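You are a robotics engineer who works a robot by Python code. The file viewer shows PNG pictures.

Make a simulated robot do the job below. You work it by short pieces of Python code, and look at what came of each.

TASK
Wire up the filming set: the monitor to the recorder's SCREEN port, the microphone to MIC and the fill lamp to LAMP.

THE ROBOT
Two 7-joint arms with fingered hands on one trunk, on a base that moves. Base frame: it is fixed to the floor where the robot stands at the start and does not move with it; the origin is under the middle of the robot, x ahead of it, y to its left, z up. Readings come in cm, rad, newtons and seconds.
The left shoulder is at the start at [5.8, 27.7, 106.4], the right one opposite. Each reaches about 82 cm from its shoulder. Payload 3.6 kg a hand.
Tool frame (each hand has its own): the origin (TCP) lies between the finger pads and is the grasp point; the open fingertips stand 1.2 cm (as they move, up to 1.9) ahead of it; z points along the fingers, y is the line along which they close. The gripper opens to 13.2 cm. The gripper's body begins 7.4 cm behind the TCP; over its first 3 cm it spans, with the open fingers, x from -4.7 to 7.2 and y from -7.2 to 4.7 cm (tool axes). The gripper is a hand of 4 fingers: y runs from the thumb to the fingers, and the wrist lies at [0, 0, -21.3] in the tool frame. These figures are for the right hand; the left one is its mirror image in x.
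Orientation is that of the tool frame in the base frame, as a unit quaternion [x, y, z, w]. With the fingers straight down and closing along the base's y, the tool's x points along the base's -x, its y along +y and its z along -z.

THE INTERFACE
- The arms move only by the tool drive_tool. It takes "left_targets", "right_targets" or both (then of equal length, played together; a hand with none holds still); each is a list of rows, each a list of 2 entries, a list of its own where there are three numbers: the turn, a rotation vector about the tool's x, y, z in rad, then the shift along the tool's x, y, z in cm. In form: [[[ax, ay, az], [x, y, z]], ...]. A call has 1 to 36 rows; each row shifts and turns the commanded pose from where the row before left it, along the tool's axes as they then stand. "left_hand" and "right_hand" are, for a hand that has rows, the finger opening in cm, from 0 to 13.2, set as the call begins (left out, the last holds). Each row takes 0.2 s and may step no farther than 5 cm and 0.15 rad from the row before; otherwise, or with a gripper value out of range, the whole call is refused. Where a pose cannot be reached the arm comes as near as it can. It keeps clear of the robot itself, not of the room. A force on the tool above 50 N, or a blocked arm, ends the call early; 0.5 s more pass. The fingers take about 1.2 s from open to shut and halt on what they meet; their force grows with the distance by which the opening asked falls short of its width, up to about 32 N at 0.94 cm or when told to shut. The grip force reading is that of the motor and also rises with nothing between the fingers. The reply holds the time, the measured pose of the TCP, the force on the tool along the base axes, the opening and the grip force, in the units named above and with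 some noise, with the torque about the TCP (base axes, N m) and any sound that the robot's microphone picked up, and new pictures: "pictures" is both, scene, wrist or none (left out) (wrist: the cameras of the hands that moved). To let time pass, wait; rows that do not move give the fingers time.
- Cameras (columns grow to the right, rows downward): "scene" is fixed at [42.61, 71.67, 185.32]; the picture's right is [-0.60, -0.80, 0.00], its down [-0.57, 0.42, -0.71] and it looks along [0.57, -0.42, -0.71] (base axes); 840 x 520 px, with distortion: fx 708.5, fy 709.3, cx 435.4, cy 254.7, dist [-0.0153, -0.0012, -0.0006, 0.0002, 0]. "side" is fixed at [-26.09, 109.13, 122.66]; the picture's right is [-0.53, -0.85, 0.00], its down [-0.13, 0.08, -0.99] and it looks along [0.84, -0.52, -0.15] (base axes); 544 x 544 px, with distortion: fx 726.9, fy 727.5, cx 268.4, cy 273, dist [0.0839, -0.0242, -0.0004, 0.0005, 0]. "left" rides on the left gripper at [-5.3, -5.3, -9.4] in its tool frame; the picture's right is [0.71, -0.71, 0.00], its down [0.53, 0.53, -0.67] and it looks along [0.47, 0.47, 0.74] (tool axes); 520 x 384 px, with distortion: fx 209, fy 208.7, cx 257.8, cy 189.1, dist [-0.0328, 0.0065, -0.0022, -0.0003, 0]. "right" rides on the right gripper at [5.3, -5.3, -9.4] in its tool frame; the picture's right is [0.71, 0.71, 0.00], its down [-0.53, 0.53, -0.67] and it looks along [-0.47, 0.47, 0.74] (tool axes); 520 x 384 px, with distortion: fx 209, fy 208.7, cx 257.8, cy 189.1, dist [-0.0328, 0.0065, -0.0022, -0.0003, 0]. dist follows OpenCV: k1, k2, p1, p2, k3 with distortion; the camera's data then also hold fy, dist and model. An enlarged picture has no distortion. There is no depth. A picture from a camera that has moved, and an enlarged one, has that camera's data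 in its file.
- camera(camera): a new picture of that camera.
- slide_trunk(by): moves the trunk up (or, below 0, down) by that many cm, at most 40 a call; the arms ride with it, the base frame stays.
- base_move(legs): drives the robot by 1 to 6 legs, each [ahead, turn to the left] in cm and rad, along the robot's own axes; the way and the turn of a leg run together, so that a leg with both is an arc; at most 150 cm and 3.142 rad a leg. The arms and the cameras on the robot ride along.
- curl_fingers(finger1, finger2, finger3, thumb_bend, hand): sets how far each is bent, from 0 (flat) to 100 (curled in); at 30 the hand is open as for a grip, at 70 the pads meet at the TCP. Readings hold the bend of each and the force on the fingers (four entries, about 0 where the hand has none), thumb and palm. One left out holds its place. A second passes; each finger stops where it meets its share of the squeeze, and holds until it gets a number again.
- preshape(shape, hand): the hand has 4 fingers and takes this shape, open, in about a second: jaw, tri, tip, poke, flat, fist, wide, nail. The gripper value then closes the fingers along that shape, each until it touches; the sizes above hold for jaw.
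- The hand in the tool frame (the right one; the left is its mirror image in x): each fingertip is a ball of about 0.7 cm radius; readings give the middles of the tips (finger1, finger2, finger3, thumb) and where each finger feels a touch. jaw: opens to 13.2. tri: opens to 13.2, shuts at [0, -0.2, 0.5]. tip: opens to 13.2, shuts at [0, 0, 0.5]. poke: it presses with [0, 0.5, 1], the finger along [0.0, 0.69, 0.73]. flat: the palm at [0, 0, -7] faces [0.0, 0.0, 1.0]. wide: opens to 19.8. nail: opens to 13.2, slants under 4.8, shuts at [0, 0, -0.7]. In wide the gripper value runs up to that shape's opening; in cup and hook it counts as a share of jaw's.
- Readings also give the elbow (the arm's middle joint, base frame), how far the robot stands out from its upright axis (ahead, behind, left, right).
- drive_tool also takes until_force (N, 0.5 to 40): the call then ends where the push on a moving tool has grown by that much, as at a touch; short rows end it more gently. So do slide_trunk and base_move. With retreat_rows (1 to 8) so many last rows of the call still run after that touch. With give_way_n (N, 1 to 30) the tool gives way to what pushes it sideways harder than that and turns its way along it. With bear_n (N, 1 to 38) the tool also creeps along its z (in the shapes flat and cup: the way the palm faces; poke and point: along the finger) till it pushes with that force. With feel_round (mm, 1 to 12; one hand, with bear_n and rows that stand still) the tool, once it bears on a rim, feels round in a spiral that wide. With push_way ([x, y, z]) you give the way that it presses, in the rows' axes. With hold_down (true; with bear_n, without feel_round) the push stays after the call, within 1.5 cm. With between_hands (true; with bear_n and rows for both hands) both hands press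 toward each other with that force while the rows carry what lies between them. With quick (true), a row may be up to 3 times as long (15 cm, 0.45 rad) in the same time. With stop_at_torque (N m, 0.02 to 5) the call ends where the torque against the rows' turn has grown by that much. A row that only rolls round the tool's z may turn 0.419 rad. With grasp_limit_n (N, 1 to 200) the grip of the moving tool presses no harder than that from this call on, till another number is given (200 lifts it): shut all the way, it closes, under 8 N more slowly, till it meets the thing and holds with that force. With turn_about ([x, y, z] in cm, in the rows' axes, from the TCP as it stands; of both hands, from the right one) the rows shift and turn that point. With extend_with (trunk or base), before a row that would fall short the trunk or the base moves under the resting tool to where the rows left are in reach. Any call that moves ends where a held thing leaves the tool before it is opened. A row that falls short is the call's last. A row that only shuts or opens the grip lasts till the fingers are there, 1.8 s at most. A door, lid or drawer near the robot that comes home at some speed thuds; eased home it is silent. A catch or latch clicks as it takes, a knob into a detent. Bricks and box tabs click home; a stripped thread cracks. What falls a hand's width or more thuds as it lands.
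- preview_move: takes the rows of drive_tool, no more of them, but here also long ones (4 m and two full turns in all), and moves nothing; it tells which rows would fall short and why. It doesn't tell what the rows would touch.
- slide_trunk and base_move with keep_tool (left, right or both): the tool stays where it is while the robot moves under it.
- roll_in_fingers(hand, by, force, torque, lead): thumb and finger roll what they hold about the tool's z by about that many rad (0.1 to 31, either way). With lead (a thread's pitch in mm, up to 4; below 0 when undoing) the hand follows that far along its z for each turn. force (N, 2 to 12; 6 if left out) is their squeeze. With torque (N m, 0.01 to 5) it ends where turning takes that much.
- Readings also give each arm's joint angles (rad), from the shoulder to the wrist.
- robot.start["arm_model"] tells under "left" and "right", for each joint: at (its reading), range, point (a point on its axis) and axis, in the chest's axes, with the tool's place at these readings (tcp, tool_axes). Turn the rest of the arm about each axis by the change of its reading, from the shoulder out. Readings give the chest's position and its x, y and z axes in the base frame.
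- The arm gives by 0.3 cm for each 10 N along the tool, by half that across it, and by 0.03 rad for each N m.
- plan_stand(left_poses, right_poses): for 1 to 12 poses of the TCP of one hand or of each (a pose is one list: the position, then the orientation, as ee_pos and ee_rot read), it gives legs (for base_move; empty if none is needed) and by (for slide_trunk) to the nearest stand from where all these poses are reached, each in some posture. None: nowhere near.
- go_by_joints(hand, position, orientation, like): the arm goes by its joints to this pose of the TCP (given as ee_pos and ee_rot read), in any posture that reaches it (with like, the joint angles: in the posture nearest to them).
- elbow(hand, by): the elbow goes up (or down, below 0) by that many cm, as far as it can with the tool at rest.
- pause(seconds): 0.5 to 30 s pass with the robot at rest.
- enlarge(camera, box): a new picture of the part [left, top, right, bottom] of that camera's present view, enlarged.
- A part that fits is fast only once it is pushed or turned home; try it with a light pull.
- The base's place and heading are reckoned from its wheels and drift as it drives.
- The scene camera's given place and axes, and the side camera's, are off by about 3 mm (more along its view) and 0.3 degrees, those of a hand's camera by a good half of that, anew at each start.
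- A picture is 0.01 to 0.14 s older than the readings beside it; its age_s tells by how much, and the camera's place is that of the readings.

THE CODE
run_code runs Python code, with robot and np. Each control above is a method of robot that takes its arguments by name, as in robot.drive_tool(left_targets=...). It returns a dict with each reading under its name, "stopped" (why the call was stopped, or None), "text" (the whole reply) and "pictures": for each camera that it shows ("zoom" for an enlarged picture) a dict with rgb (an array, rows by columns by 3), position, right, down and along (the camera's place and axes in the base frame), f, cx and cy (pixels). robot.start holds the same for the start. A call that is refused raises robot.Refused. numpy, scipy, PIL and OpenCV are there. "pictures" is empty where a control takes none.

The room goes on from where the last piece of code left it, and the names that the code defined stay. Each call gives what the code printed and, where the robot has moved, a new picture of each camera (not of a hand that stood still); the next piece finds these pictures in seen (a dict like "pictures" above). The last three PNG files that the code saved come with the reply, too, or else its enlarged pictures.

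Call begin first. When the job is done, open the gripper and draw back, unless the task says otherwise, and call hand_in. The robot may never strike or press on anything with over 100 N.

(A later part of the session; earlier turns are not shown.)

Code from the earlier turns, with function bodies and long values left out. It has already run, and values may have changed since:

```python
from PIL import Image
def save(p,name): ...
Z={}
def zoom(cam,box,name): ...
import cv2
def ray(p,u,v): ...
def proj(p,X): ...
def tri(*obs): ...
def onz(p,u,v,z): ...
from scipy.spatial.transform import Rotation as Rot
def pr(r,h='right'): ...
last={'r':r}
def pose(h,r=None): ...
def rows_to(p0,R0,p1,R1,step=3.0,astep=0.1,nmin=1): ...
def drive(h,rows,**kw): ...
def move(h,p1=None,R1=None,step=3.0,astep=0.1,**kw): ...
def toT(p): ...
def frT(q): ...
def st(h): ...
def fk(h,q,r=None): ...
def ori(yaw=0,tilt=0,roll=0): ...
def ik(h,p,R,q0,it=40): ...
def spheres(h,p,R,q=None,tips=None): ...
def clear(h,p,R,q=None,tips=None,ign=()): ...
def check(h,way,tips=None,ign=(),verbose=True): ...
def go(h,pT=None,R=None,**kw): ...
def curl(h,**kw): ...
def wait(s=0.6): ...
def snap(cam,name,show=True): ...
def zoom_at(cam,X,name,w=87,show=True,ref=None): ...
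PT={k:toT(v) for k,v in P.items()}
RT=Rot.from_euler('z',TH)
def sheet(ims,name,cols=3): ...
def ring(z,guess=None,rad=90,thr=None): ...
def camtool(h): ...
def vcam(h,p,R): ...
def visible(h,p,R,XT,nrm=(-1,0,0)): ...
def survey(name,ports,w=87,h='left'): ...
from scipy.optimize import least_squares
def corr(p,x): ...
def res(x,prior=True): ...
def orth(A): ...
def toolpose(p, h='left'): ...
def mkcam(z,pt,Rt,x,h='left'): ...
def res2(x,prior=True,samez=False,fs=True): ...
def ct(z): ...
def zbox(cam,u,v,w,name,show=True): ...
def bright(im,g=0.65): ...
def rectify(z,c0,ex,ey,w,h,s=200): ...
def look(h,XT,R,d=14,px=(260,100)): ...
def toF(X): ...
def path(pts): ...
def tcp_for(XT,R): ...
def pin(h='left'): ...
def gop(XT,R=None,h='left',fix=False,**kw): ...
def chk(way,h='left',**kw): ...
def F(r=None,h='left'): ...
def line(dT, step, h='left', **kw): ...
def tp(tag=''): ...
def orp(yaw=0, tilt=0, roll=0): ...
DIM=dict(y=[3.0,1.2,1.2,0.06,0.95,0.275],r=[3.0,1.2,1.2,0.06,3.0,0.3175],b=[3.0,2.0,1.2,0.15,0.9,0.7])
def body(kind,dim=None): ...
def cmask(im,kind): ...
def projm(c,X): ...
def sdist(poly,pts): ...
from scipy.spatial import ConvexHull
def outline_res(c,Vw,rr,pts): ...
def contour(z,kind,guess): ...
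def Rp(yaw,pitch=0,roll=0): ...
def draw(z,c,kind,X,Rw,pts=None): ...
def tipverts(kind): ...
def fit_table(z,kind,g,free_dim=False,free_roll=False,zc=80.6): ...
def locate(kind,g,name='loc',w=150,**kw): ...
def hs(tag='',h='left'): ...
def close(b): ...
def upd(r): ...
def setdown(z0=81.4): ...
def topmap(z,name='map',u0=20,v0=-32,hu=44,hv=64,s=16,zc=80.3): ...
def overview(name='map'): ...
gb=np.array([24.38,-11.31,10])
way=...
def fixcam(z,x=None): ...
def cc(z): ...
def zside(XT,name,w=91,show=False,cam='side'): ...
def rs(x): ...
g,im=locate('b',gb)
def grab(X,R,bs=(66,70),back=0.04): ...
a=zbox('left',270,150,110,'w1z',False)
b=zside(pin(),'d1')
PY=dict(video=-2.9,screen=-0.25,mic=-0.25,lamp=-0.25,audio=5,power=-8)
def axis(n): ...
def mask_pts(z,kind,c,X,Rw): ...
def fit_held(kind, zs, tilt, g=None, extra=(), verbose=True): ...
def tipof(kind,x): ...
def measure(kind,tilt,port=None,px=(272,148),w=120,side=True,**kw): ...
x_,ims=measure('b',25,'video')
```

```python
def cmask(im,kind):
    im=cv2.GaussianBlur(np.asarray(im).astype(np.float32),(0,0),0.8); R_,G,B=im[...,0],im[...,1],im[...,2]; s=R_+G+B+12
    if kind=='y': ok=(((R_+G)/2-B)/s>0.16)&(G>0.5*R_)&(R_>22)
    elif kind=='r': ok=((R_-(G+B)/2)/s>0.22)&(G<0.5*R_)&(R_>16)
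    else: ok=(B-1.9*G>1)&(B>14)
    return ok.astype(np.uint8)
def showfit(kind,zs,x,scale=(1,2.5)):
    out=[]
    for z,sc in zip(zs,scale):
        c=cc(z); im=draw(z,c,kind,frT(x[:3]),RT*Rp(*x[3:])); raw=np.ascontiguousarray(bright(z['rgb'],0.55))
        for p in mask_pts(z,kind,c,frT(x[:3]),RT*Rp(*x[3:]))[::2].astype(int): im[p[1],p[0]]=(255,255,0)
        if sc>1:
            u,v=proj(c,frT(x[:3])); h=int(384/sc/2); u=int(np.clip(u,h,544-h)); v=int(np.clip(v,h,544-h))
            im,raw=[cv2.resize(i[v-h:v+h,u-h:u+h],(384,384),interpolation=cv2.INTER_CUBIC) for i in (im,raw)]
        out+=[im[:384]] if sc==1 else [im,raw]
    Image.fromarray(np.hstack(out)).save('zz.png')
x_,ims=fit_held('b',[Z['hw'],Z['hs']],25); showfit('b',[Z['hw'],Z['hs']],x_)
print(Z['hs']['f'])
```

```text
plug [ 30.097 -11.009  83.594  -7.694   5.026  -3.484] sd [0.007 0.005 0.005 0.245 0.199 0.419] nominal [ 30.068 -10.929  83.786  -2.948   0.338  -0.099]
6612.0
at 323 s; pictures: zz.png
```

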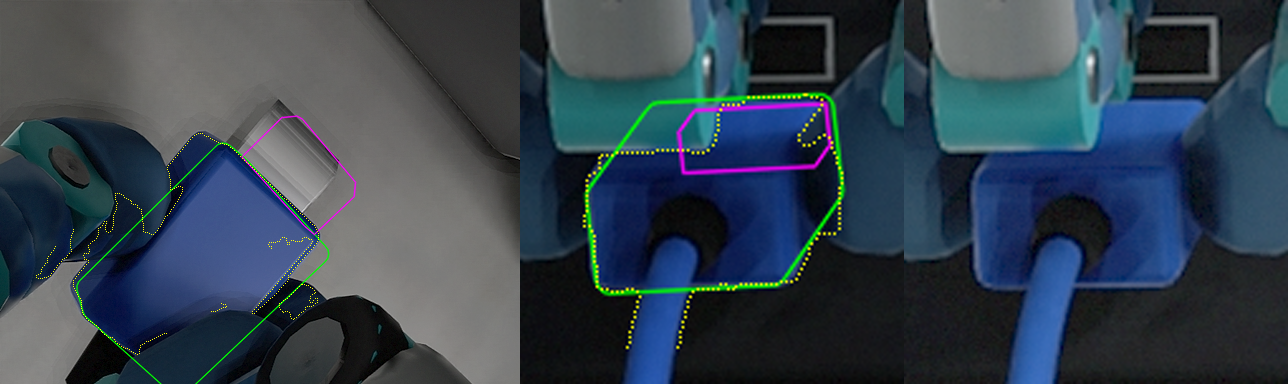

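```python
from scipy.ndimage import map_coordinates
def Dimg(im,kind):
    im=cv2.GaussianBlur(np.asarray(im).astype(np.float32),(0,0),1.0); R_,G,B=im[...,0],im[...,1],im[...,2]
    return {'b':R_-2*G+B,'r':np.maximum(R_-(G+B)/2,0),'y':np.maximum((R_+G)/2-B,0)*(G>0.45*R_)}[kind]
def sil(c,kind,X,Rw,n=160):
    Vb,rr=body(kind); uv,w=projm(c,X+Rw.apply(Vb)); a=np.linspace(0,2*np.pi,24,endpoint=False)
    uv=(uv[:,None]+(rr*c['f']/w)[:,None,None]*np.c_[np.cos(a),np.sin(a)][None]).reshape(-1,2); H=uv[ConvexHull(uv).vertices]; H=np.vstack([H,H[:1]])
    L=np.r_[0,np.cumsum(np.linalg.norm(np.diff(H,axis=0),axis=1))]; t=np.linspace(0,L[-1],n,endpoint=False); k=np.searchsorted(L,t,'right')-1
    T=H[k+1]-H[k]; T/=np.linalg.norm(T,axis=1)[:,None]; P_=np.c_[np.interp(t,L,H[:,0]),np.interp(t,L,H[:,1])]; N=np.c_[T[:,1],-T[:,0]]
    N*=np.sign(((P_-H.mean(0))*N).sum(1))[:,None]; return P_,N
def edge_pts(z,kind,c,X,Rw,rng_cm=0.3):
    D=Dimg(z['rgb'],kind); s=c['f']/((X-c['position'])@c['along']); P_,N=sil(c,kind,X,Rw); m=max(4,rng_cm*s); ts=np.arange(-m-4,m+4.1,0.5); out=[]; H,W=D.shape
    for p,n in zip(P_,N):
        q=p+ts[:,None]*n
        if not(3<p[0]<W-3 and 3<p[1]<H-3): continue
        d=map_coordinates(D,[q[:,1],q[:,0]],order=1,mode='nearest'); ins,outs=d[:-12],d[12:]
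        ok=(ins>9)&(outs<0.42*ins)
        if not ok.any(): continue
        i=np.where(ok)[0][-1]; lo=max(0,i-12); seg=slice(lo,min(len(d),i+13)); g=-np.gradient(d)[seg]; j=int(np.argmax(g)); w=np.clip(g-0.5*g[j],0,None)*(np.abs(np.arange(len(g))-j)<6)
        if w.sum()>0: out.append(p+n*(ts[seg]*w).sum()/w.sum())
    return np.array(out).reshape(-1,2)
def mask_pts(z,kind,c,X,Rw): return edge_pts(z,kind,c,X,Rw,0.12)
def fit_held(kind,zs,tilt,g=None,extra=(),verbose=True):
    pt,Rt=toolpose(zs[0])[:2]; r=last['r']; mid=(np.array(r['left_fingertips'][0])+np.array(r['left_fingertips'][2]))/2
    X0=toT(pt+Rt.apply(mid+[0,0,0.15])); Rn=RT.inv()*Rt*orp(0,tilt).inv()*RT; e0=Rn.as_euler('ZYX',degrees=True); x0=np.r_[X0,e0[0],-e0[1],e0[2]]
    x=np.r_[x0 if g is None else g,0,0,0]; cams=[cc(z) for z in zs]; Vb,rr=body(kind)   # last three: error of the hand's reported place
    for rg,fs in [(0.45,0.15),(0.3,0.07),(0.15,0.03),(0.1,0.015),(0.08,0.012)]:
        off=lambda k,x: (RT.apply(x[6:9]) if k==0 else 0)
        P_=[edge_pts(z,kind,c,frT(x[:3])+off(k,x),RT*Rp(*x[3:6]),rg) for k,(z,c) in enumerate(zip(zs,cams))]
        def f(x):
            out=[]; Vw=frT(x[:3])+(RT*Rp(*x[3:6])).apply(Vb)
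            for k,(c,pts) in enumerate(zip(cams,P_)):
                if len(pts)==0: continue
                s=c['f']/((frT(x[:3])-c['position'])@c['along']); d=outline_res(c,Vw+off(k,x),rr,pts)/s/fs
                out.append(np.sqrt(np.log1p(d*d))*np.sign(d)*0.6)
            for k,loc,uv,sg in extra:
                out.append((projm(cams[k],frT(x[:3])+off(k,x)+(RT*Rp(*x[3:6])).apply(loc))[0][0]-uv)/sg)
            dl=Rn.inv().apply(x[:3]-x0[:3]); out.append(np.r_[dl/[0.5,0.15,0.25],(x[3:6]-x0[3:])/[3,8,6 if kind=='b' else 12],x[6:9]/0.05]); return np.concatenate(out)
        s=least_squares(f,x,x_scale=[1,1,1,30,30,30,1,1,1]); x=s.x
    sd=np.sqrt(np.diag(np.linalg.pinv(s.jac.T@s.jac)))
    if verbose: print('plug',x,'\n  sd',sd[:6],'nominal',x0,'pts',[len(p) for p in P_])
    return x
def showfit(kind,zs,x,scale=(1,2.5),name='zz'):
    out=[]
    for k,(z,sc) in enumerate(zip(zs,scale)):
        c=cc(z); X=frT(x[:3]+(x[6:9] if k==0 else 0)); Rw=RT*Rp(*x[3:6]); im=draw(z,c,kind,X,Rw)
        for p in np.round(mask_pts(z,kind,c,X,Rw)).astype(int):
            if 0<=p[0]<im.shape[1] and 0<=p[1]<im.shape[0]: im[p[1],p[0]]=(255,255,255)
        if sc>1:
            u,v=proj(c,X); h=int(384/sc/2); u=int(np.clip(u,h,544-h)); v=int(np.clip(v,h,544-h)); im=cv2.resize(im[v-h:v+h,u-h:u+h],(384,384),interpolation=cv2.INTER_CUBIC)
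        out.append(im[:384])
    Image.fromarray(np.hstack(out)).save(name+'.png')
def tipof(kind,x): return x[:3]+Rp(*x[3:6]).apply([1.5+DIM[kind][4],0,0])
def rel(kind,x,port):
    e=Rp(PY[port]).inv().apply(tipof(kind,x)-PT[port]); print('tip rel. port (along,left,up)',e,'yaw,pitch,roll rel',np.array([x[3]-PY[port],x[4],x[5]])); return e
def measure(kind,tilt,port=None,px=(272,148),w=120,side=True,show=True,**kw):
    zs=[zbox('left',px[0],px[1],w,'hw',False)]
    if side: zs.append(zside(pin(),'hs',w=60))
    x=fit_held(kind,zs,tilt,**kw)
    if port: rel(kind,x,port)
    if show: showfit(kind,zs,x)
    return x
x_=fit_held('b',[Z['hw']],25); rel('b',x_,'video')
x_=fit_held('b',[Z['hw'],Z['hs']],25); rel('b',x_,'video'); showfit('b',[Z['hw'],Z['hs']],x_)
```

```text
plug [ 30.133 -10.887  83.552  -4.048   2.93    0.061   0.      0.004  -0.01 ] 
  sd [0.05  0.049 0.054 0.377 0.841 2.374] nominal [ 30.09  -10.93   83.741  -2.948   0.338  -0.099] pts [104]
tip rel. port (along,left,up) [-2.838 -0.235 -0.298] yaw,pitch,roll rel [-1.148  2.93   0.061]
plug [ 30.152 -10.913  83.588  -3.49    4.151   0.039  -0.009   0.032  -0.042] 
  sd [0.049 0.008 0.012 0.266 0.181 0.39 ] nominal [ 30.09  -10.93   83.741  -2.948   0.338  -0.099] pts [103, 119]
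tip rel. port (along,left,up) [-2.821 -0.237 -0.212] yaw,pitch,roll rel [-0.59   4.151  0.039]
at 323 s; pictures: zz.png
```

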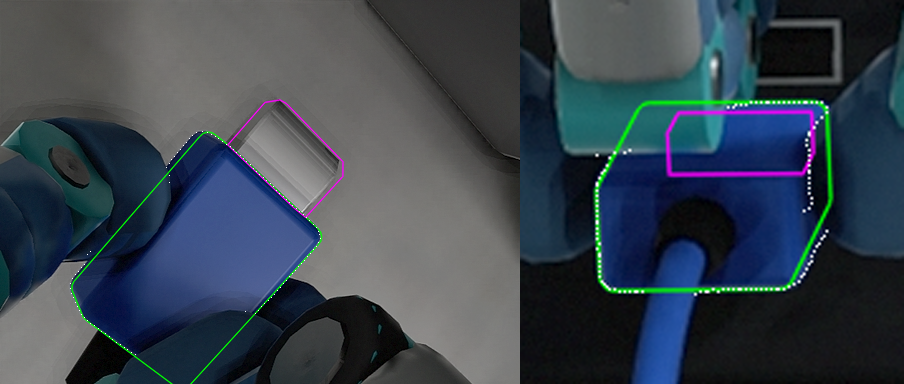

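```python
def aim(kind,x,port,standoff,rot=True,step=0.4,gain=1.0,off=(0,0)):
    Rc=Rp(*x[3:6]); Rd=Rp(PY[port],0,0 if kind=='b' else x[5]); dR=Rd*Rc.inv() if rot else Rot.identity()
    t=tipof(kind,x); td=PT[port]+Rp(PY[port]).apply([-standoff,off[0],off[1]])
    p,R=pose('left'); pT=toT(p); p1=td+dR.apply(pT-t); R1=RT*dR*RT.inv()*R
    rows=rows_to(p,R,frT(p1),R1,step,0.03); r=drive('left',rows,until_force=3.0); wait(0.6)
    x2=x[:6].copy(); e=(dR*Rc).as_euler('ZYX',degrees=True); x2[:3]=td+dR.apply(x[:3]-t); x2[3:]=e[0],-e[1],e[2]; return x2
g=aim('b',x_,'video',0.6); hs()
x_=measure('b',25,'video',g=g)
```

```text
pin [ 32.269 -10.866  84.533] F [ 0.  -0.3 -0. ] bend [63.0, 87.0, 64.0, 100.0] tips [-1.51, -0.05, 0.76] [1.55, -0.02, 0.82] ff [7.3, 0.1, 7.1, 0.1, 0.0, 0.1] touch [[-1.13, 0.0, 0.77], None, [0.95, 0.02, 0.78], None]
plug [ 32.409 -10.82   83.968  -3.393   0.511   0.228   0.011  -0.059   0.006] 
  sd [0.048 0.007 0.011 0.198 0.128 0.278] nominal [ 32.383 -10.943  84.169  -2.466  -3.891   0.229] pts [102, 147]
tip rel. port (along,left,up) [-0.565 -0.026  0.016] yaw,pitch,roll rel [-0.493  0.511  0.228]
at 325 s; pictures: scene, left, side, zz.png
```

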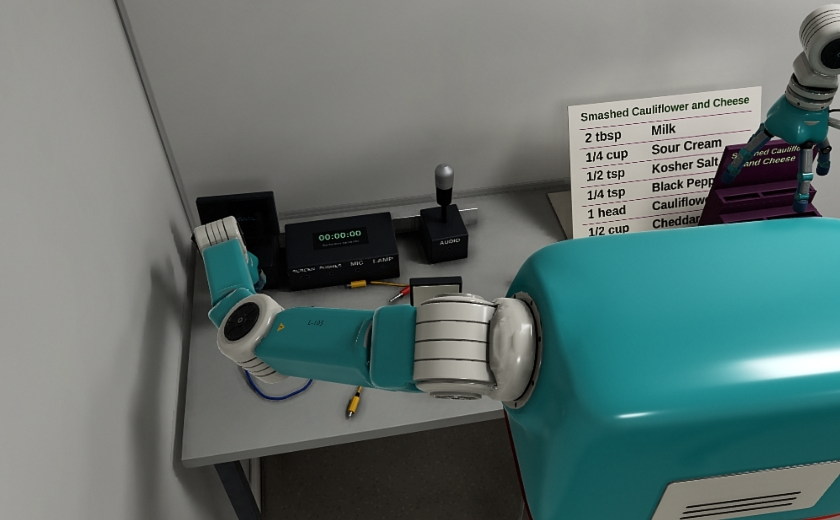

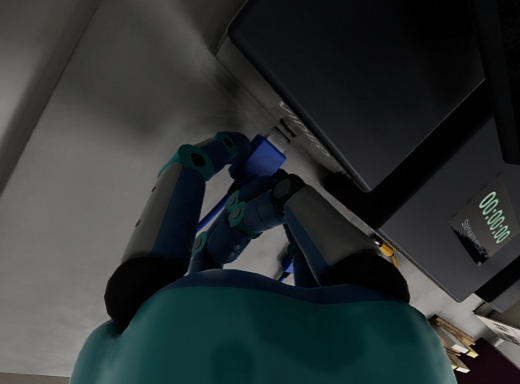

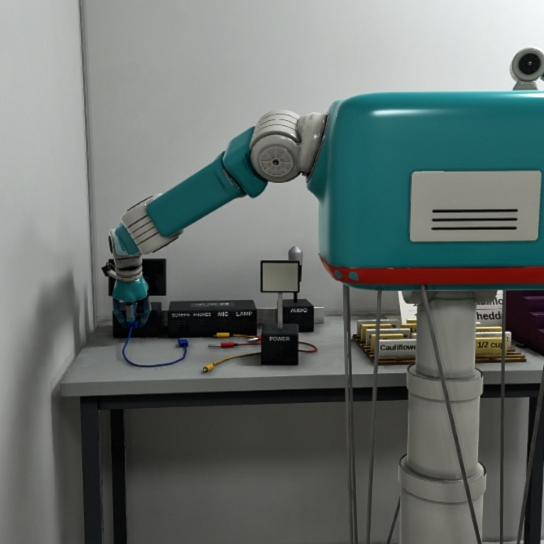

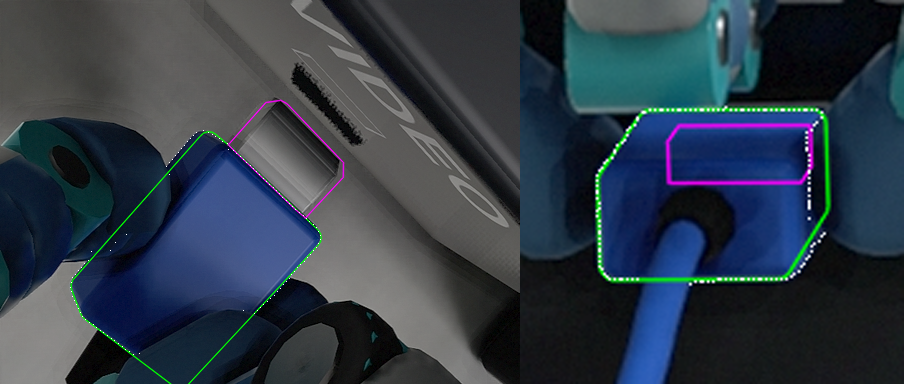

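```python
def Fp(port,h='left'): return Rp(PY[port]).inv().apply(F(h=h))
def push(port,d,lim,step=0.05,off=(0,0)):
    p0=pin(); r=line(Rp(PY[port]).apply([d,off[0],off[1]]),step,until_force=lim)
    snd=[l for l in r['text'].split('\n') if any(w in l.lower() for w in('click','sound','heard','thud'))]
    r=wait(0.5); print('moved',Rp(PY[port]).inv().apply(pin()-p0),'F',np.round(Fp(port),1),'ff',r['left_finger forces'][0],r['left_finger forces'][2],snd); return r
push('video',1.5,3.5)
g=x_[:6].copy(); g[:3]+=axis('video')*0.9
x_=measure('b',25,'video',g=g)
```

```text
STOPPED: stopped in row 21 (left hand): the force on the tool changed by as much as was asked; the comma
moved [0.741 0.18  0.01 ] F [-1.9 -0.3 -0.1] ff 7.3 7.6 []
plug [ 33.197 -10.797  83.93   -3.051   2.327  -1.065  -0.     -0.008  -0.021] 
  sd [0.048 0.007 0.011 0.218 0.176 0.388] nominal [ 33.212 -10.8    84.179  -2.481  -3.977   0.2  ] pts [100, 150]
tip rel. port (along,left,up) [0.219 0.051 0.054] yaw,pitch,roll rel [-0.151  2.327 -1.065]
at 330 s; pictures: scene, left, side, zz.png
```

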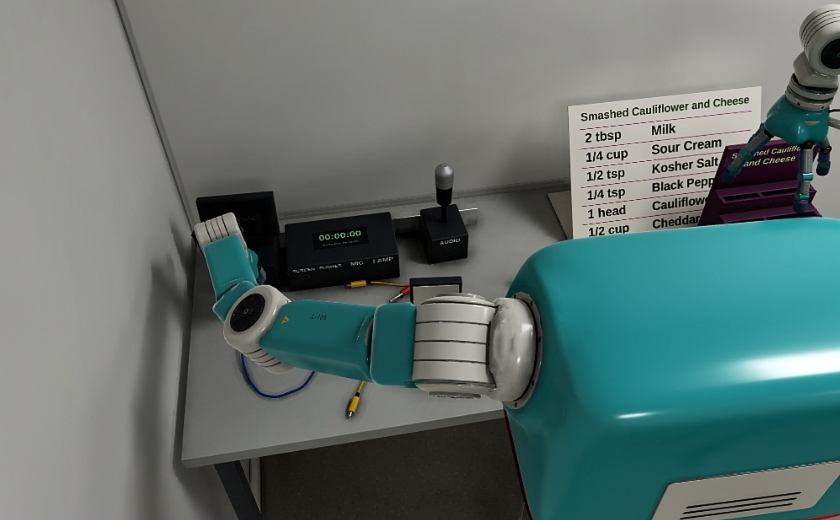

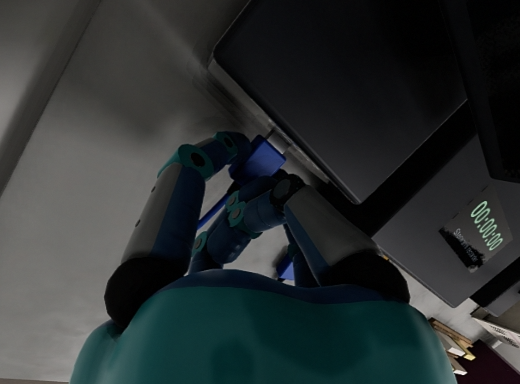

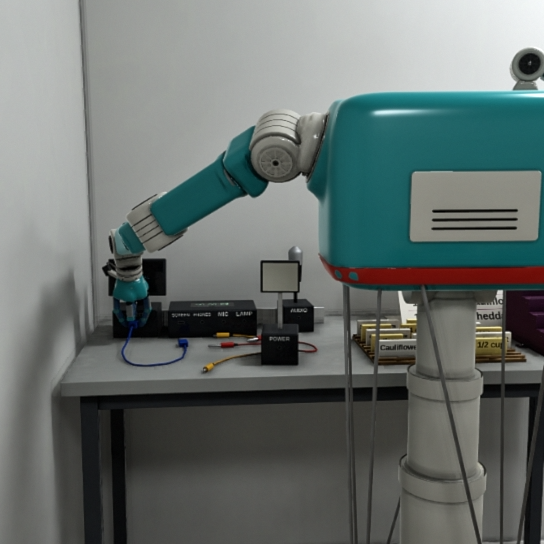

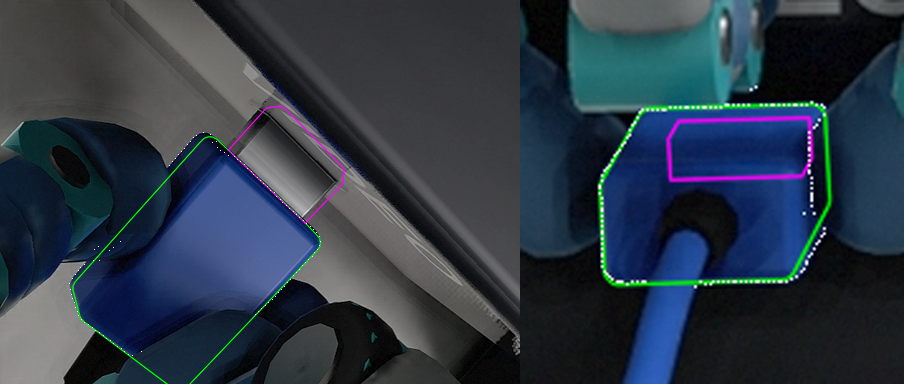

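```python
push('video',0.5,7.0)
g=x_[:6].copy(); g[:3]+=axis('video')*0.3
x_=measure('b',25,'video',g=g)
```

```text
moved [0.342 0.028 0.039] F [-7.5 -1.6  0.7] ff 7.0 8.6 []
plug [ 33.414 -10.778  83.95   -4.537   2.027   0.495   0.004  -0.031  -0.013] 
  sd [0.049 0.007 0.011 0.222 0.13  0.29 ] nominal [ 33.521 -10.836  84.138  -2.471  -4.189   0.355] pts [97, 144]
tip rel. port (along,left,up) [0.434 0.019 0.062] yaw,pitch,roll rel [-1.637  2.027  0.495]
at 333 s; pictures: scene, side, zz.png
```

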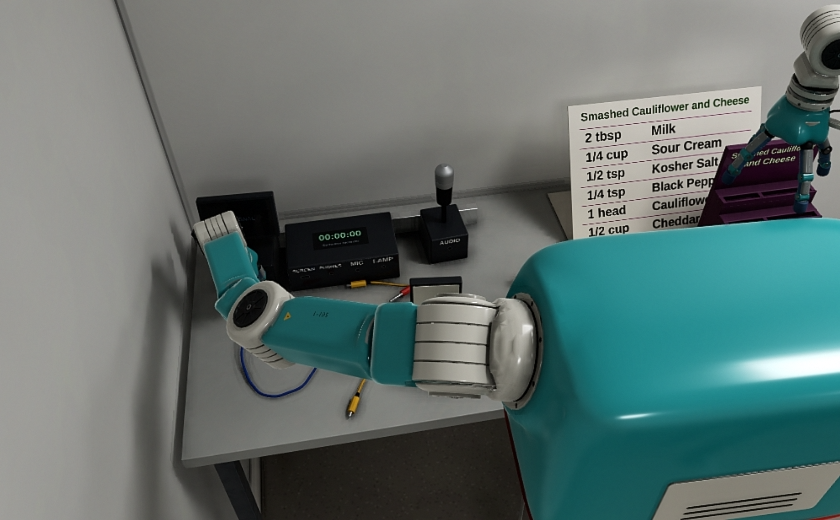

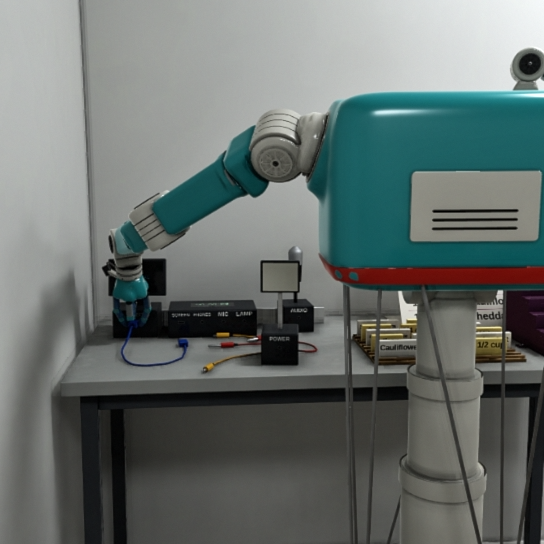

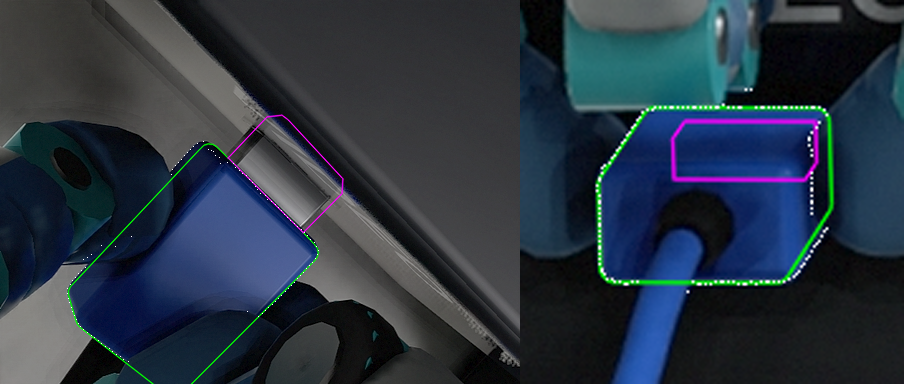

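```python
push('video',0.45,6.0,off=(-0.08,0))
g=x_[:6].copy(); g[:3]+=axis('video')*0.3
x_=measure('b',25,'video',g=g)
```

```text
moved [ 0.603 -0.076  0.021] F [-5.6  0.6  0.3] ff 6.5 6.2 []
plug [ 33.654 -10.871  84.041  -3.469   0.168   0.771  -0.017   0.015  -0.071] 
  sd [0.048 0.008 0.011 0.228 0.164 0.361] nominal [ 34.011 -10.899  84.191  -2.351  -4.045   0.4  ] pts [97, 139]
tip rel. port (along,left,up) [ 0.681 -0.017  0.076] yaw,pitch,roll rel [-0.569  0.168  0.771]
at 336 s; pictures: scene, left, side, zz.png
```

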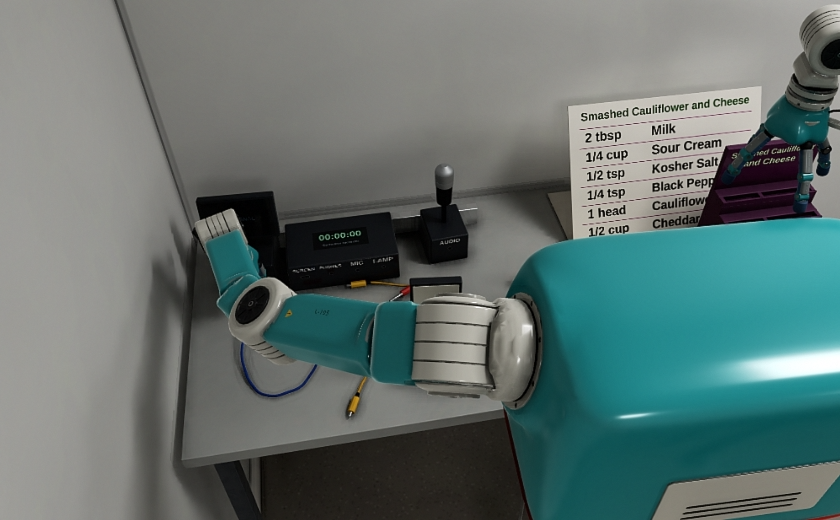

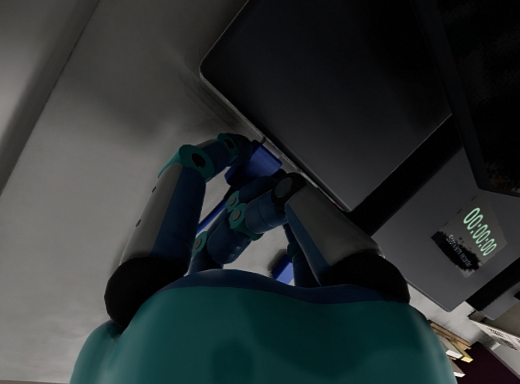

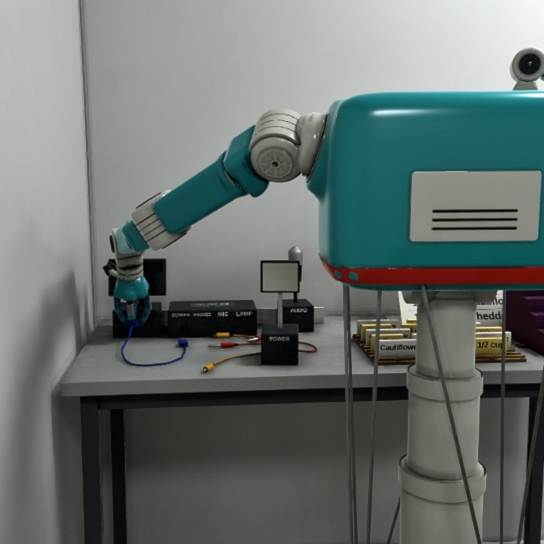

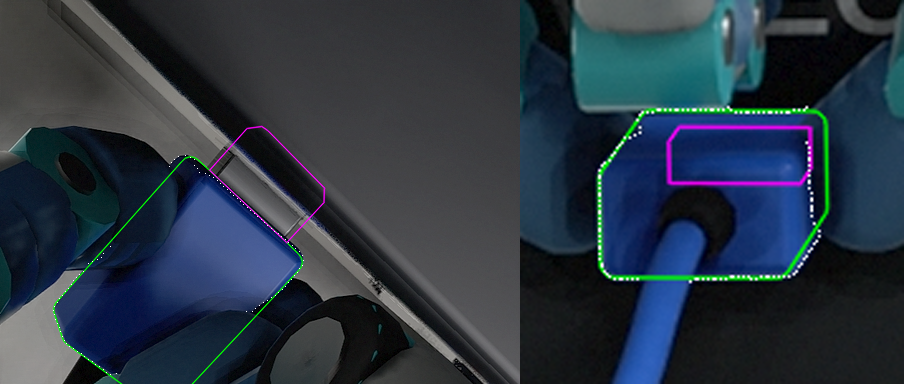

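```python
push('video',-0.2,20)
curl('left',finger1=60,finger3=60); hs()
cen=x_[:3].copy(); cen[2]=83.97
tgt=cen-axis('video')*2.5
gop(tgt,orp(PY['video'],22),step=0.3); wait(0.5); p=pin(); line(tgt-p,0.2); hs()
close(65); close(68)
a=zbox('left',280,140,150,'w1z',False); b=zside(pin(),'d1',w=60); sheet([bright(a['rgb']),bright(b['rgb'])],'zz')
```

```text
moved [-0.037  0.024 -0.03 ] F [-3.1 -0.2  0.2] ff 6.3 6.5 []
 pin [ 33.86  -10.781  84.593] F [-0.7 -0.2  0.3] bend [60.0, 87.0, 60.0, 100.0] tips [-2.3, -0.04, 0.71] [2.23, 0.0, 0.68] ff [0.0, 0.1, 0.0, 0.0, 0.0, 0.1] touch None
 pin [ 31.114 -10.631  83.986] F [-0.1 -0.6 -0.4] bend [60.0, 87.0, 60.0, 100.0] tips [-2.3, -0.04, 0.71] [2.23, 0.0, 0.68] ff [0.0, 0.1, 0.0, 0.0, 0.0, 0.0] touch None
65 pin [ 31.128 -10.657  83.976] F [ 0.1 -0.1  0.2] bend [65.0, 87.0, 65.0, 100.0] tips [-1.47, 0.07, 0.47] [1.46, 0.02, 0.57] ff [0.1, 0.0, 0.0, 0.0, 0.1, 0.0] touch None
68 pin [ 31.123 -10.648  83.976] F [ 0.1 -0.1 -0.1] bend [68.0, 87.0, 68.0, 100.0] tips [-1.01, -0.05, 0.51] [0.97, 0.0, 0.61] ff [0.1, 0.0, 0.0, 0.0, 0.0, 0.1] touch None
at 344 s; pictures: scene, left, side, zz.png
```

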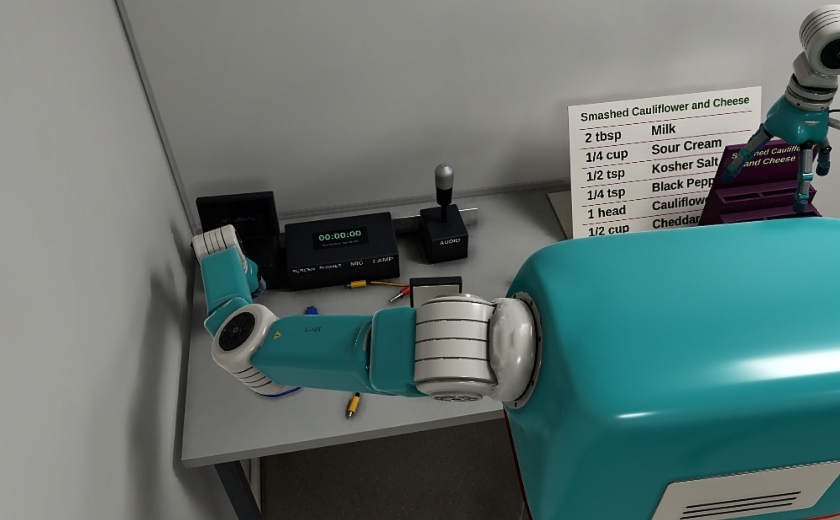

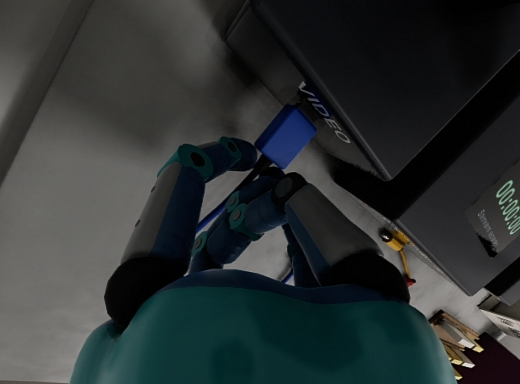

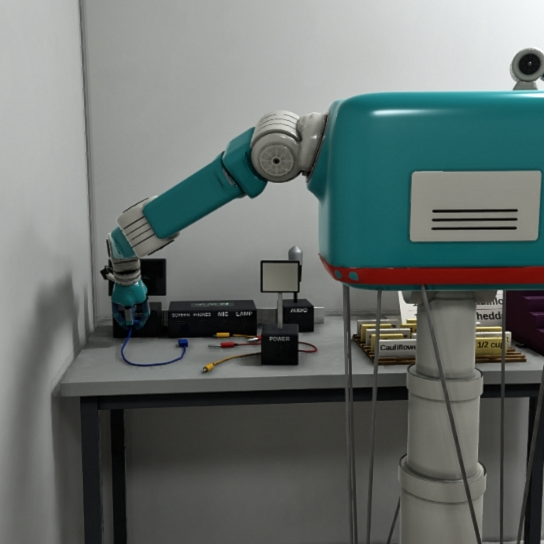

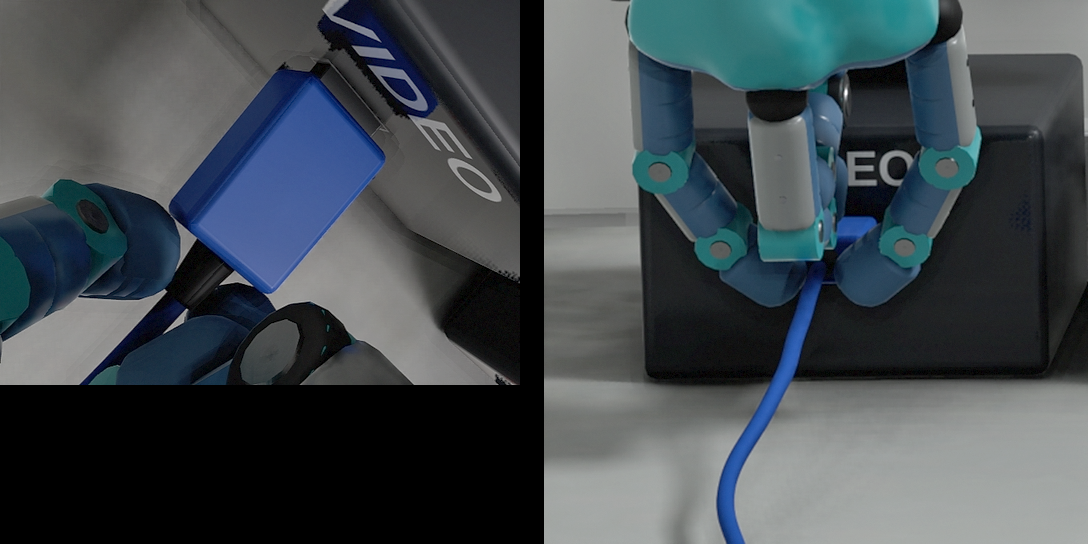

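```python
for k in range(4):
    r=push('video',0.3,8.0); hs()
    if Fp('video')[0]<-12: break
a=zbox('left',290,125,120,'w1z',False); b=zside(pin(),'d1',w=60); sheet([bright(a['rgb']),bright(b['rgb'])],'zz')
```

```text
moved [0.124 0.062 0.139] F [-2.2  0.4 -0.1] ff 2.9 0.0 []
 pin [ 31.25  -10.593  84.116] F [-2.2  0.5 -0.1] bend [68.0, 87.0, 69.0, 100.0] tips [-0.99, 0.0, 0.67] [0.98, -0.01, 0.53] ff [2.9, 0.0, 0.0, 0.1, 0.0, 0.0] touch [[-0.85, -0.46, 1.22], None, None, None]
moved [ 0.13  -0.063  0.   ] F [-7.3  0.2  0.1] ff 7.2 0.5 []
 pin [ 31.377 -10.662  84.116] F [-7.3  0.5  0.1] bend [68.0, 87.0, 65.0, 100.0] tips [-0.99, 0.04, 0.49] [1.4, 0.0, 0.7] ff [7.2, 0.1, 0.5, 0.0, 0.0, 0.0] touch [[-0.85, -0.46, 1.2], None, [1.08, -0.52, 0.87], None]
STOPPED: stopped in row 2 (left hand): the held thing left the tool; the commanded pose is now the measu
moved [ 0.091 -0.038 -0.08 ] F [-3.7 -0.6  0.4] ff 4.3 1.8 []
 pin [ 31.466 -10.705  84.035] F [-3.7 -0.5  0.4] bend [67.0, 87.0, 67.0, 100.0] tips [-0.93, -0.03, 0.72] [1.13, 0.0, 0.63] ff [4.3, 0.0, 1.8, 0.0, 0.1, 0.1] touch [[-0.86, -0.25, 1.23], None, [0.98, -0.42, 1.12], None]
STOPPED: stopped in row 4 (left hand): the held thing left the tool; the commanded pose is now the measu
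moved [-0.019  0.071 -0.16 ] F [-2.3  1.7  0.1] ff 3.2 0.6 []
 pin [ 31.451 -10.633  83.875] F [-2.2  1.8  0.1] bend [70.0, 87.0, 65.0, 100.0] tips [-0.82, -0.03, 0.39] [1.4, -0.06, 0.59] ff [3.2, 0.0, 0.6, 0.0, 0.0, 0.0] touch [[-0.6, -0.34, 0.9], None, [0.82, -0.08, 0.59], None]
at 351 s; pictures: scene, left, side, zz.png
```

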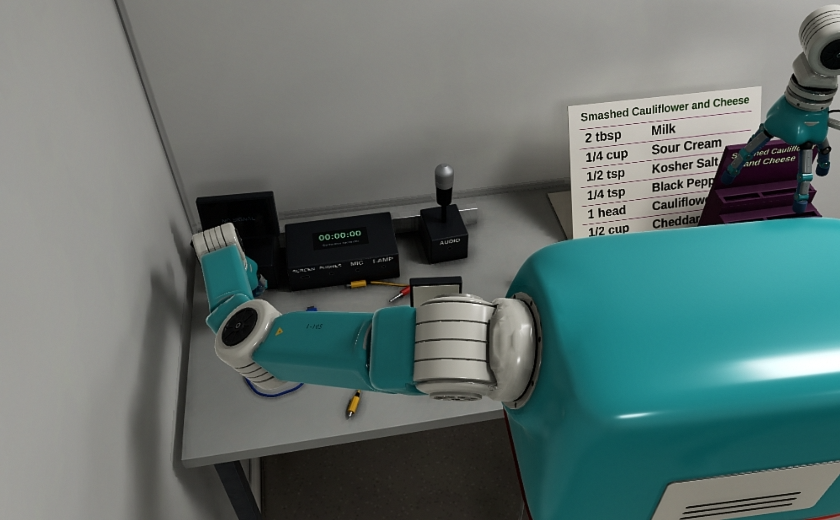

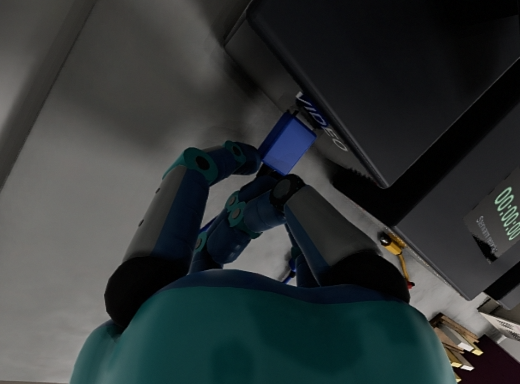

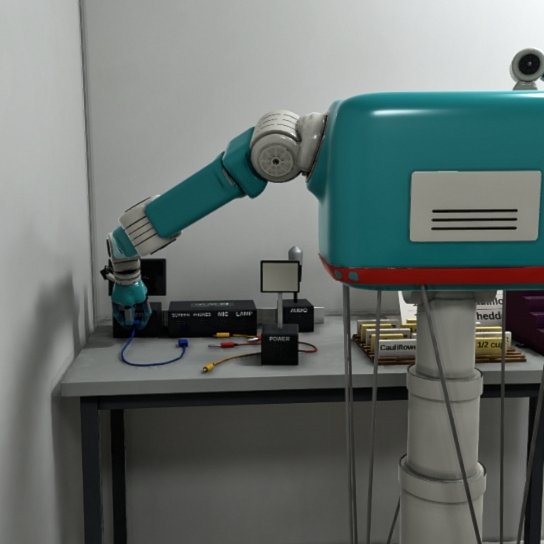

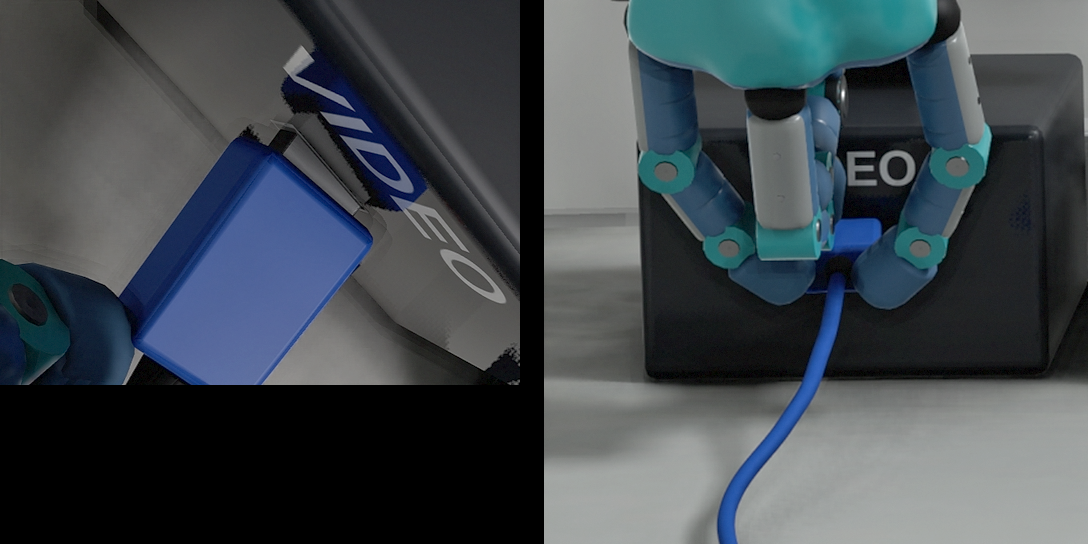

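```python
push('video',-0.5,20)
curl('left',finger1=58,finger3=58); hs()
def fit_free(kind,zs,g,verbose=True):
    x=np.r_[g[:6],0,0,0]; x0=x.copy(); cams=[cc(z) for z in zs]; Vb,rr=body(kind)
    for rg,fs in [(0.45,0.15),(0.3,0.07),(0.15,0.03),(0.1,0.015),(0.08,0.012)]:
        off=lambda k,x: (RT.apply(x[6:9]) if k==0 else 0)
        P_=[edge_pts(z,kind,c,frT(x[:3])+off(k,x),RT*Rp(*x[3:6]),rg) for k,(z,c) in enumerate(zip(zs,cams))]
        def f(x):
            out=[]; Vw=frT(x[:3])+(RT*Rp(*x[3:6])).apply(Vb)
            for k,(c,pts) in enumerate(zip(cams,P_)):
                if len(pts)==0: continue
                s=c['f']/((frT(x[:3])-c['position'])@c['along']); d=outline_res(c,Vw+off(k,x),rr,pts)/s/fs
                out.append(np.sqrt(np.log1p(d*d))*np.sign(d)*0.6)
            out.append(np.r_[(x[:3]-x0[:3])/0.4,(x[3:6]-x0[3:6])/[6,6,6 if kind=='b' else 15],x[6:9]/0.05]); return np.concatenate(out)
        x=least_squares(f,x,x_scale=[1,1,1,30,30,30,1,1,1]).x
    if verbose: print('plug',x,[len(p) for p in P_])
    return x
def seat(kind,port,depth=None,show=True,side=True,name='zz',roll=0):
    depth=DIM[kind][4] if depth is None else depth
    g=np.r_[PT[port]-axis(port)*(1.5+DIM[kind][4]-depth),PY[port],0,roll]
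    zs=[zoom_at('left',frT(g[:3]+axis(port)*0.5),'hw',w=120,show=False)]
    if side: zs.append(zside(g[:3],'hs',w=60))
    x=fit_free(kind,zs,g); rel(kind,x,port)
    if show: showfit(kind,zs,x,name=name)
    return x
x_=seat('b','video',0.7)
```

```text
STOPPED: stopped in row 6 (left hand): the held thing left the tool; the commanded pose is now the measu
moved [-0.093 -0.079 -0.02 ] F [-0.  -0.   0.1] ff 0.0 0.1 []
 pin [ 31.363 -10.702  83.865] F [ 0.2  0.2 -0. ] bend [57.0, 87.0, 57.0, 100.0] tips [-2.74, -0.01, 0.48] [2.84, 0.01, 0.51] ff [0.1, 0.0, 0.0, 0.1, 0.0, 0.0] touch None
plug [ 33.655 -10.985  83.907  -1.278   3.138  -0.177  -0.007  -0.002  -0.051] [160, 106]
tip rel. port (along,left,up) [ 0.684 -0.04   0.065] yaw,pitch,roll rel [ 1.622  3.138 -0.177]
at 354 s; pictures: scene, left, side, zz.png
```

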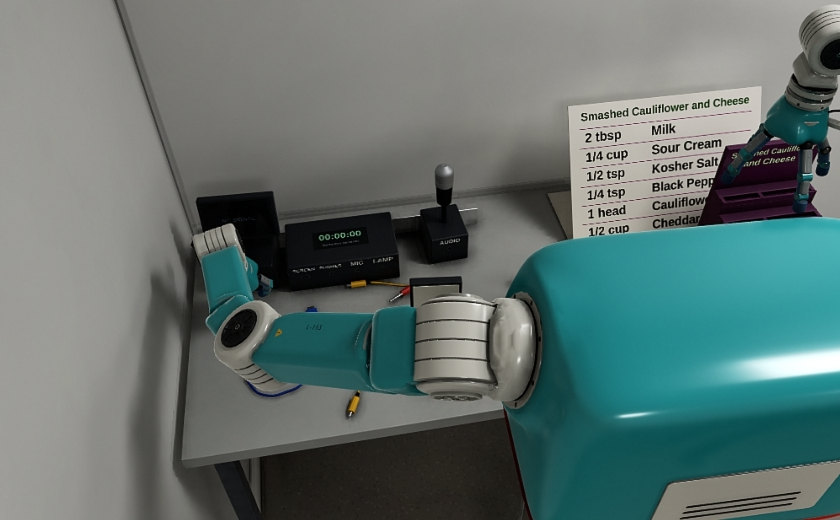

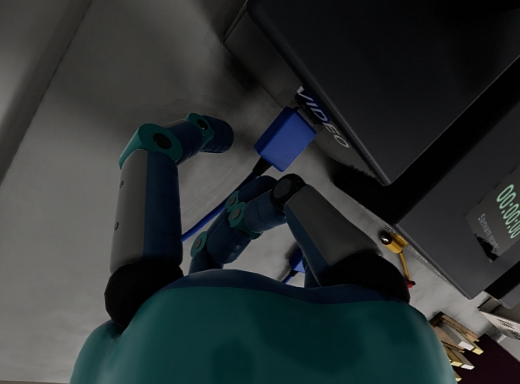

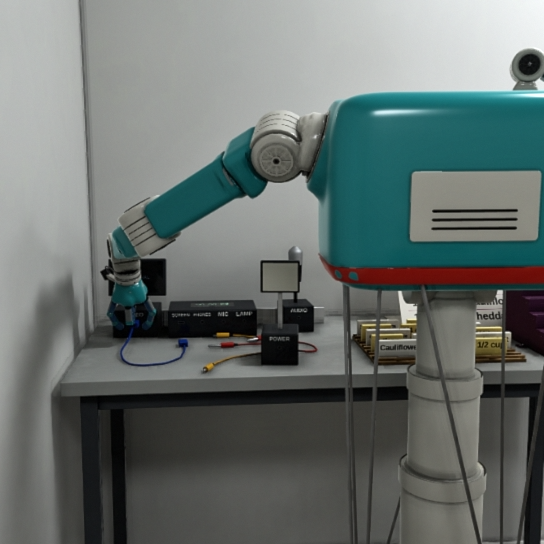

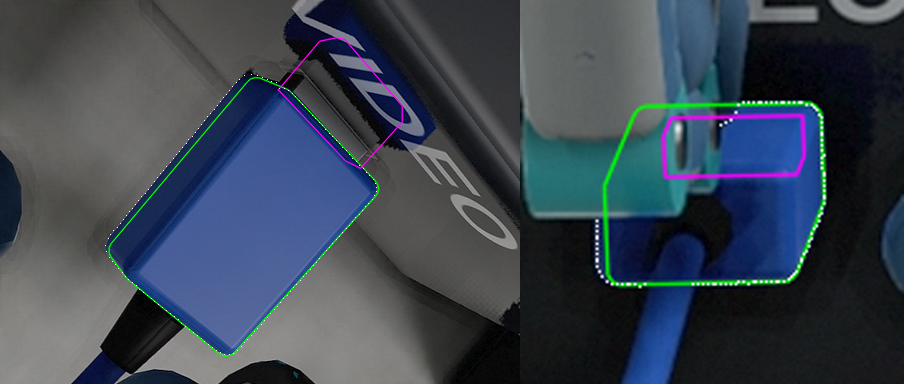

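```python
def fit_dims(kind,items):
    # items: (picture, pose guess, fixed on table?)
    dim=list(DIM[kind]); old=list(dim); xs=[np.array(g,float) for z,g in items]; cams=[cc(z) for z,g in items]
    x=np.r_[dim[:4],np.concatenate([g[:3] for g in xs])]
    for rg,fs in [(0.25,0.06),(0.15,0.03),(0.1,0.015)]:
        DIM[kind][:4]=list(x[:4]); pose_=lambda x,k:(frT([x[4+3*k],x[5+3*k],79.98+x[2]/2]),RT*Rp(x[6+3*k]))
        P_=[edge_pts(Z[z],kind,c,*pose_(x,k),rg) for k,((z,g),c) in enumerate(zip(items,cams))]
        def f(x):
            out=[]; Vb,rr=body(kind,[x[0],x[1],x[2],x[3]])
            for k,(c,pts) in enumerate(zip(cams,P_)):
                X,Rw=pose_(x,k); s=c['f']/((X-c['position'])@c['along']); d=outline_res(c,X+Rw.apply(Vb),rr,pts)/s/fs; out.append(np.sqrt(np.log1p(d*d))*np.sign(d))
            if kind!='b': out.append([(x[2]-x[1])/0.001])
            return np.concatenate(out)
        s=least_squares(f,x,x_scale='jac'); x=s.x
    DIM[kind]=old; print(kind,x,np.median(np.abs(s.fun))); return x
xb=fit_dims('b',[('pz_b1',(24.38,-11.31,10)),('pz_b2',(26.3,-22.8,10)),('c7_blue',(26.3,-22.8,10))])
xr=fit_dims('r',[('pz_r1',(10.88,-16.64,180)),('pz_r2',(10.85,-28.27,180))])
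xy=fit_dims('y',[('pz_y1',(31.34,-32.96,90)),('pz_y2',(19.71,-32.91,90))])
```

```text
b [  2.978   2.089   1.303   0.187  24.379 -11.383  10.021  26.308 -22.87    9.975  26.376 -22.843   9.899] 0.24528494478755244
r [  2.922   1.19    1.19   -0.098  10.881 -16.634 179.732  10.849 -28.267 179.81 ] 0.06549978080797808
y [  2.877   1.177   1.177  -0.008  31.341 -32.94   89.805  19.704 -32.904  89.727] 0.4504202775360928
at 354 s; pictures: none, as the robot has not moved
```

```python
DIM['b'][:4]=[3.0,2.1,1.3,0.19]; DIM['r'][3]=0.04; DIM['y'][3]=0.04
x_=fit_free('b',[Z['hw'],Z['hs']],x_); rel('b',x_,'video')
tgt=x_[:3]+Rp(*x_[3:6]).apply([-2.3,0,0])+x_[6:9]; print(tgt,pin())
line(tgt-pin(),0.1); hs()
close(67); close(72); wait(0.5); hs()
a=zbox('left',280,140,150,'w1z',False); b=zside(pin(),'d1',w=60); sheet([bright(a['rgb']),bright(b['rgb'])],'zz')
```

```text
plug [ 33.666 -10.935  83.91   -1.426   1.52    0.147  -0.019  -0.02   -0.088] [160, 105]
tip rel. port (along,left,up) [0.695 0.005 0.001] yaw,pitch,roll rel [1.474 1.52  0.147]
[ 31.349 -10.898  83.761] [ 31.363 -10.702  83.865]
 pin [ 31.416 -10.978  83.805] F [-0.8 -0.3 -0.6] bend [57.0, 87.0, 57.0, 100.0] tips [-2.74, -0.01, 0.48] [2.84, 0.01, 0.51] ff [0.0, 0.0, 0.1, 0.0, 0.0, 0.0] touch None
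67 pin [ 31.411 -10.969  83.815] F [ 0.2 -0.1  0.2] bend [67.0, 87.0, 67.0, 100.0] tips [-1.18, -0.02, 0.48] [1.17, -0.03, 0.44] ff [0.1, 0.1, 0.0, 0.1, 0.1, 0.0] touch None
72 pin [ 31.389 -10.97   83.825] F [-0.4 -0.2  0.3] bend [69.0, 87.0, 70.0, 100.0] tips [-0.82, -0.02, 0.53] [0.67, -0.06, 0.42] ff [5.6, 0.0, 5.5, 0.0, 0.0, 0.0] touch [[-0.46, -0.02, 0.49], None, [0.27, -0.16, 0.46], None]
 pin [ 31.398 -10.965  83.825] F [-1.1 -0.1  0.1] bend [69.0, 87.0, 70.0, 100.0] tips [-0.82, -0.02, 0.53] [0.79, 0.02, 0.43] ff [5.8, 0.0, 5.6, 0.0, 0.1, 0.0] touch [[-0.42, -0.15, 0.54], None, [0.31, -0.11, 0.47], None]
at 358 s; pictures: scene, left, side, zz.png
```

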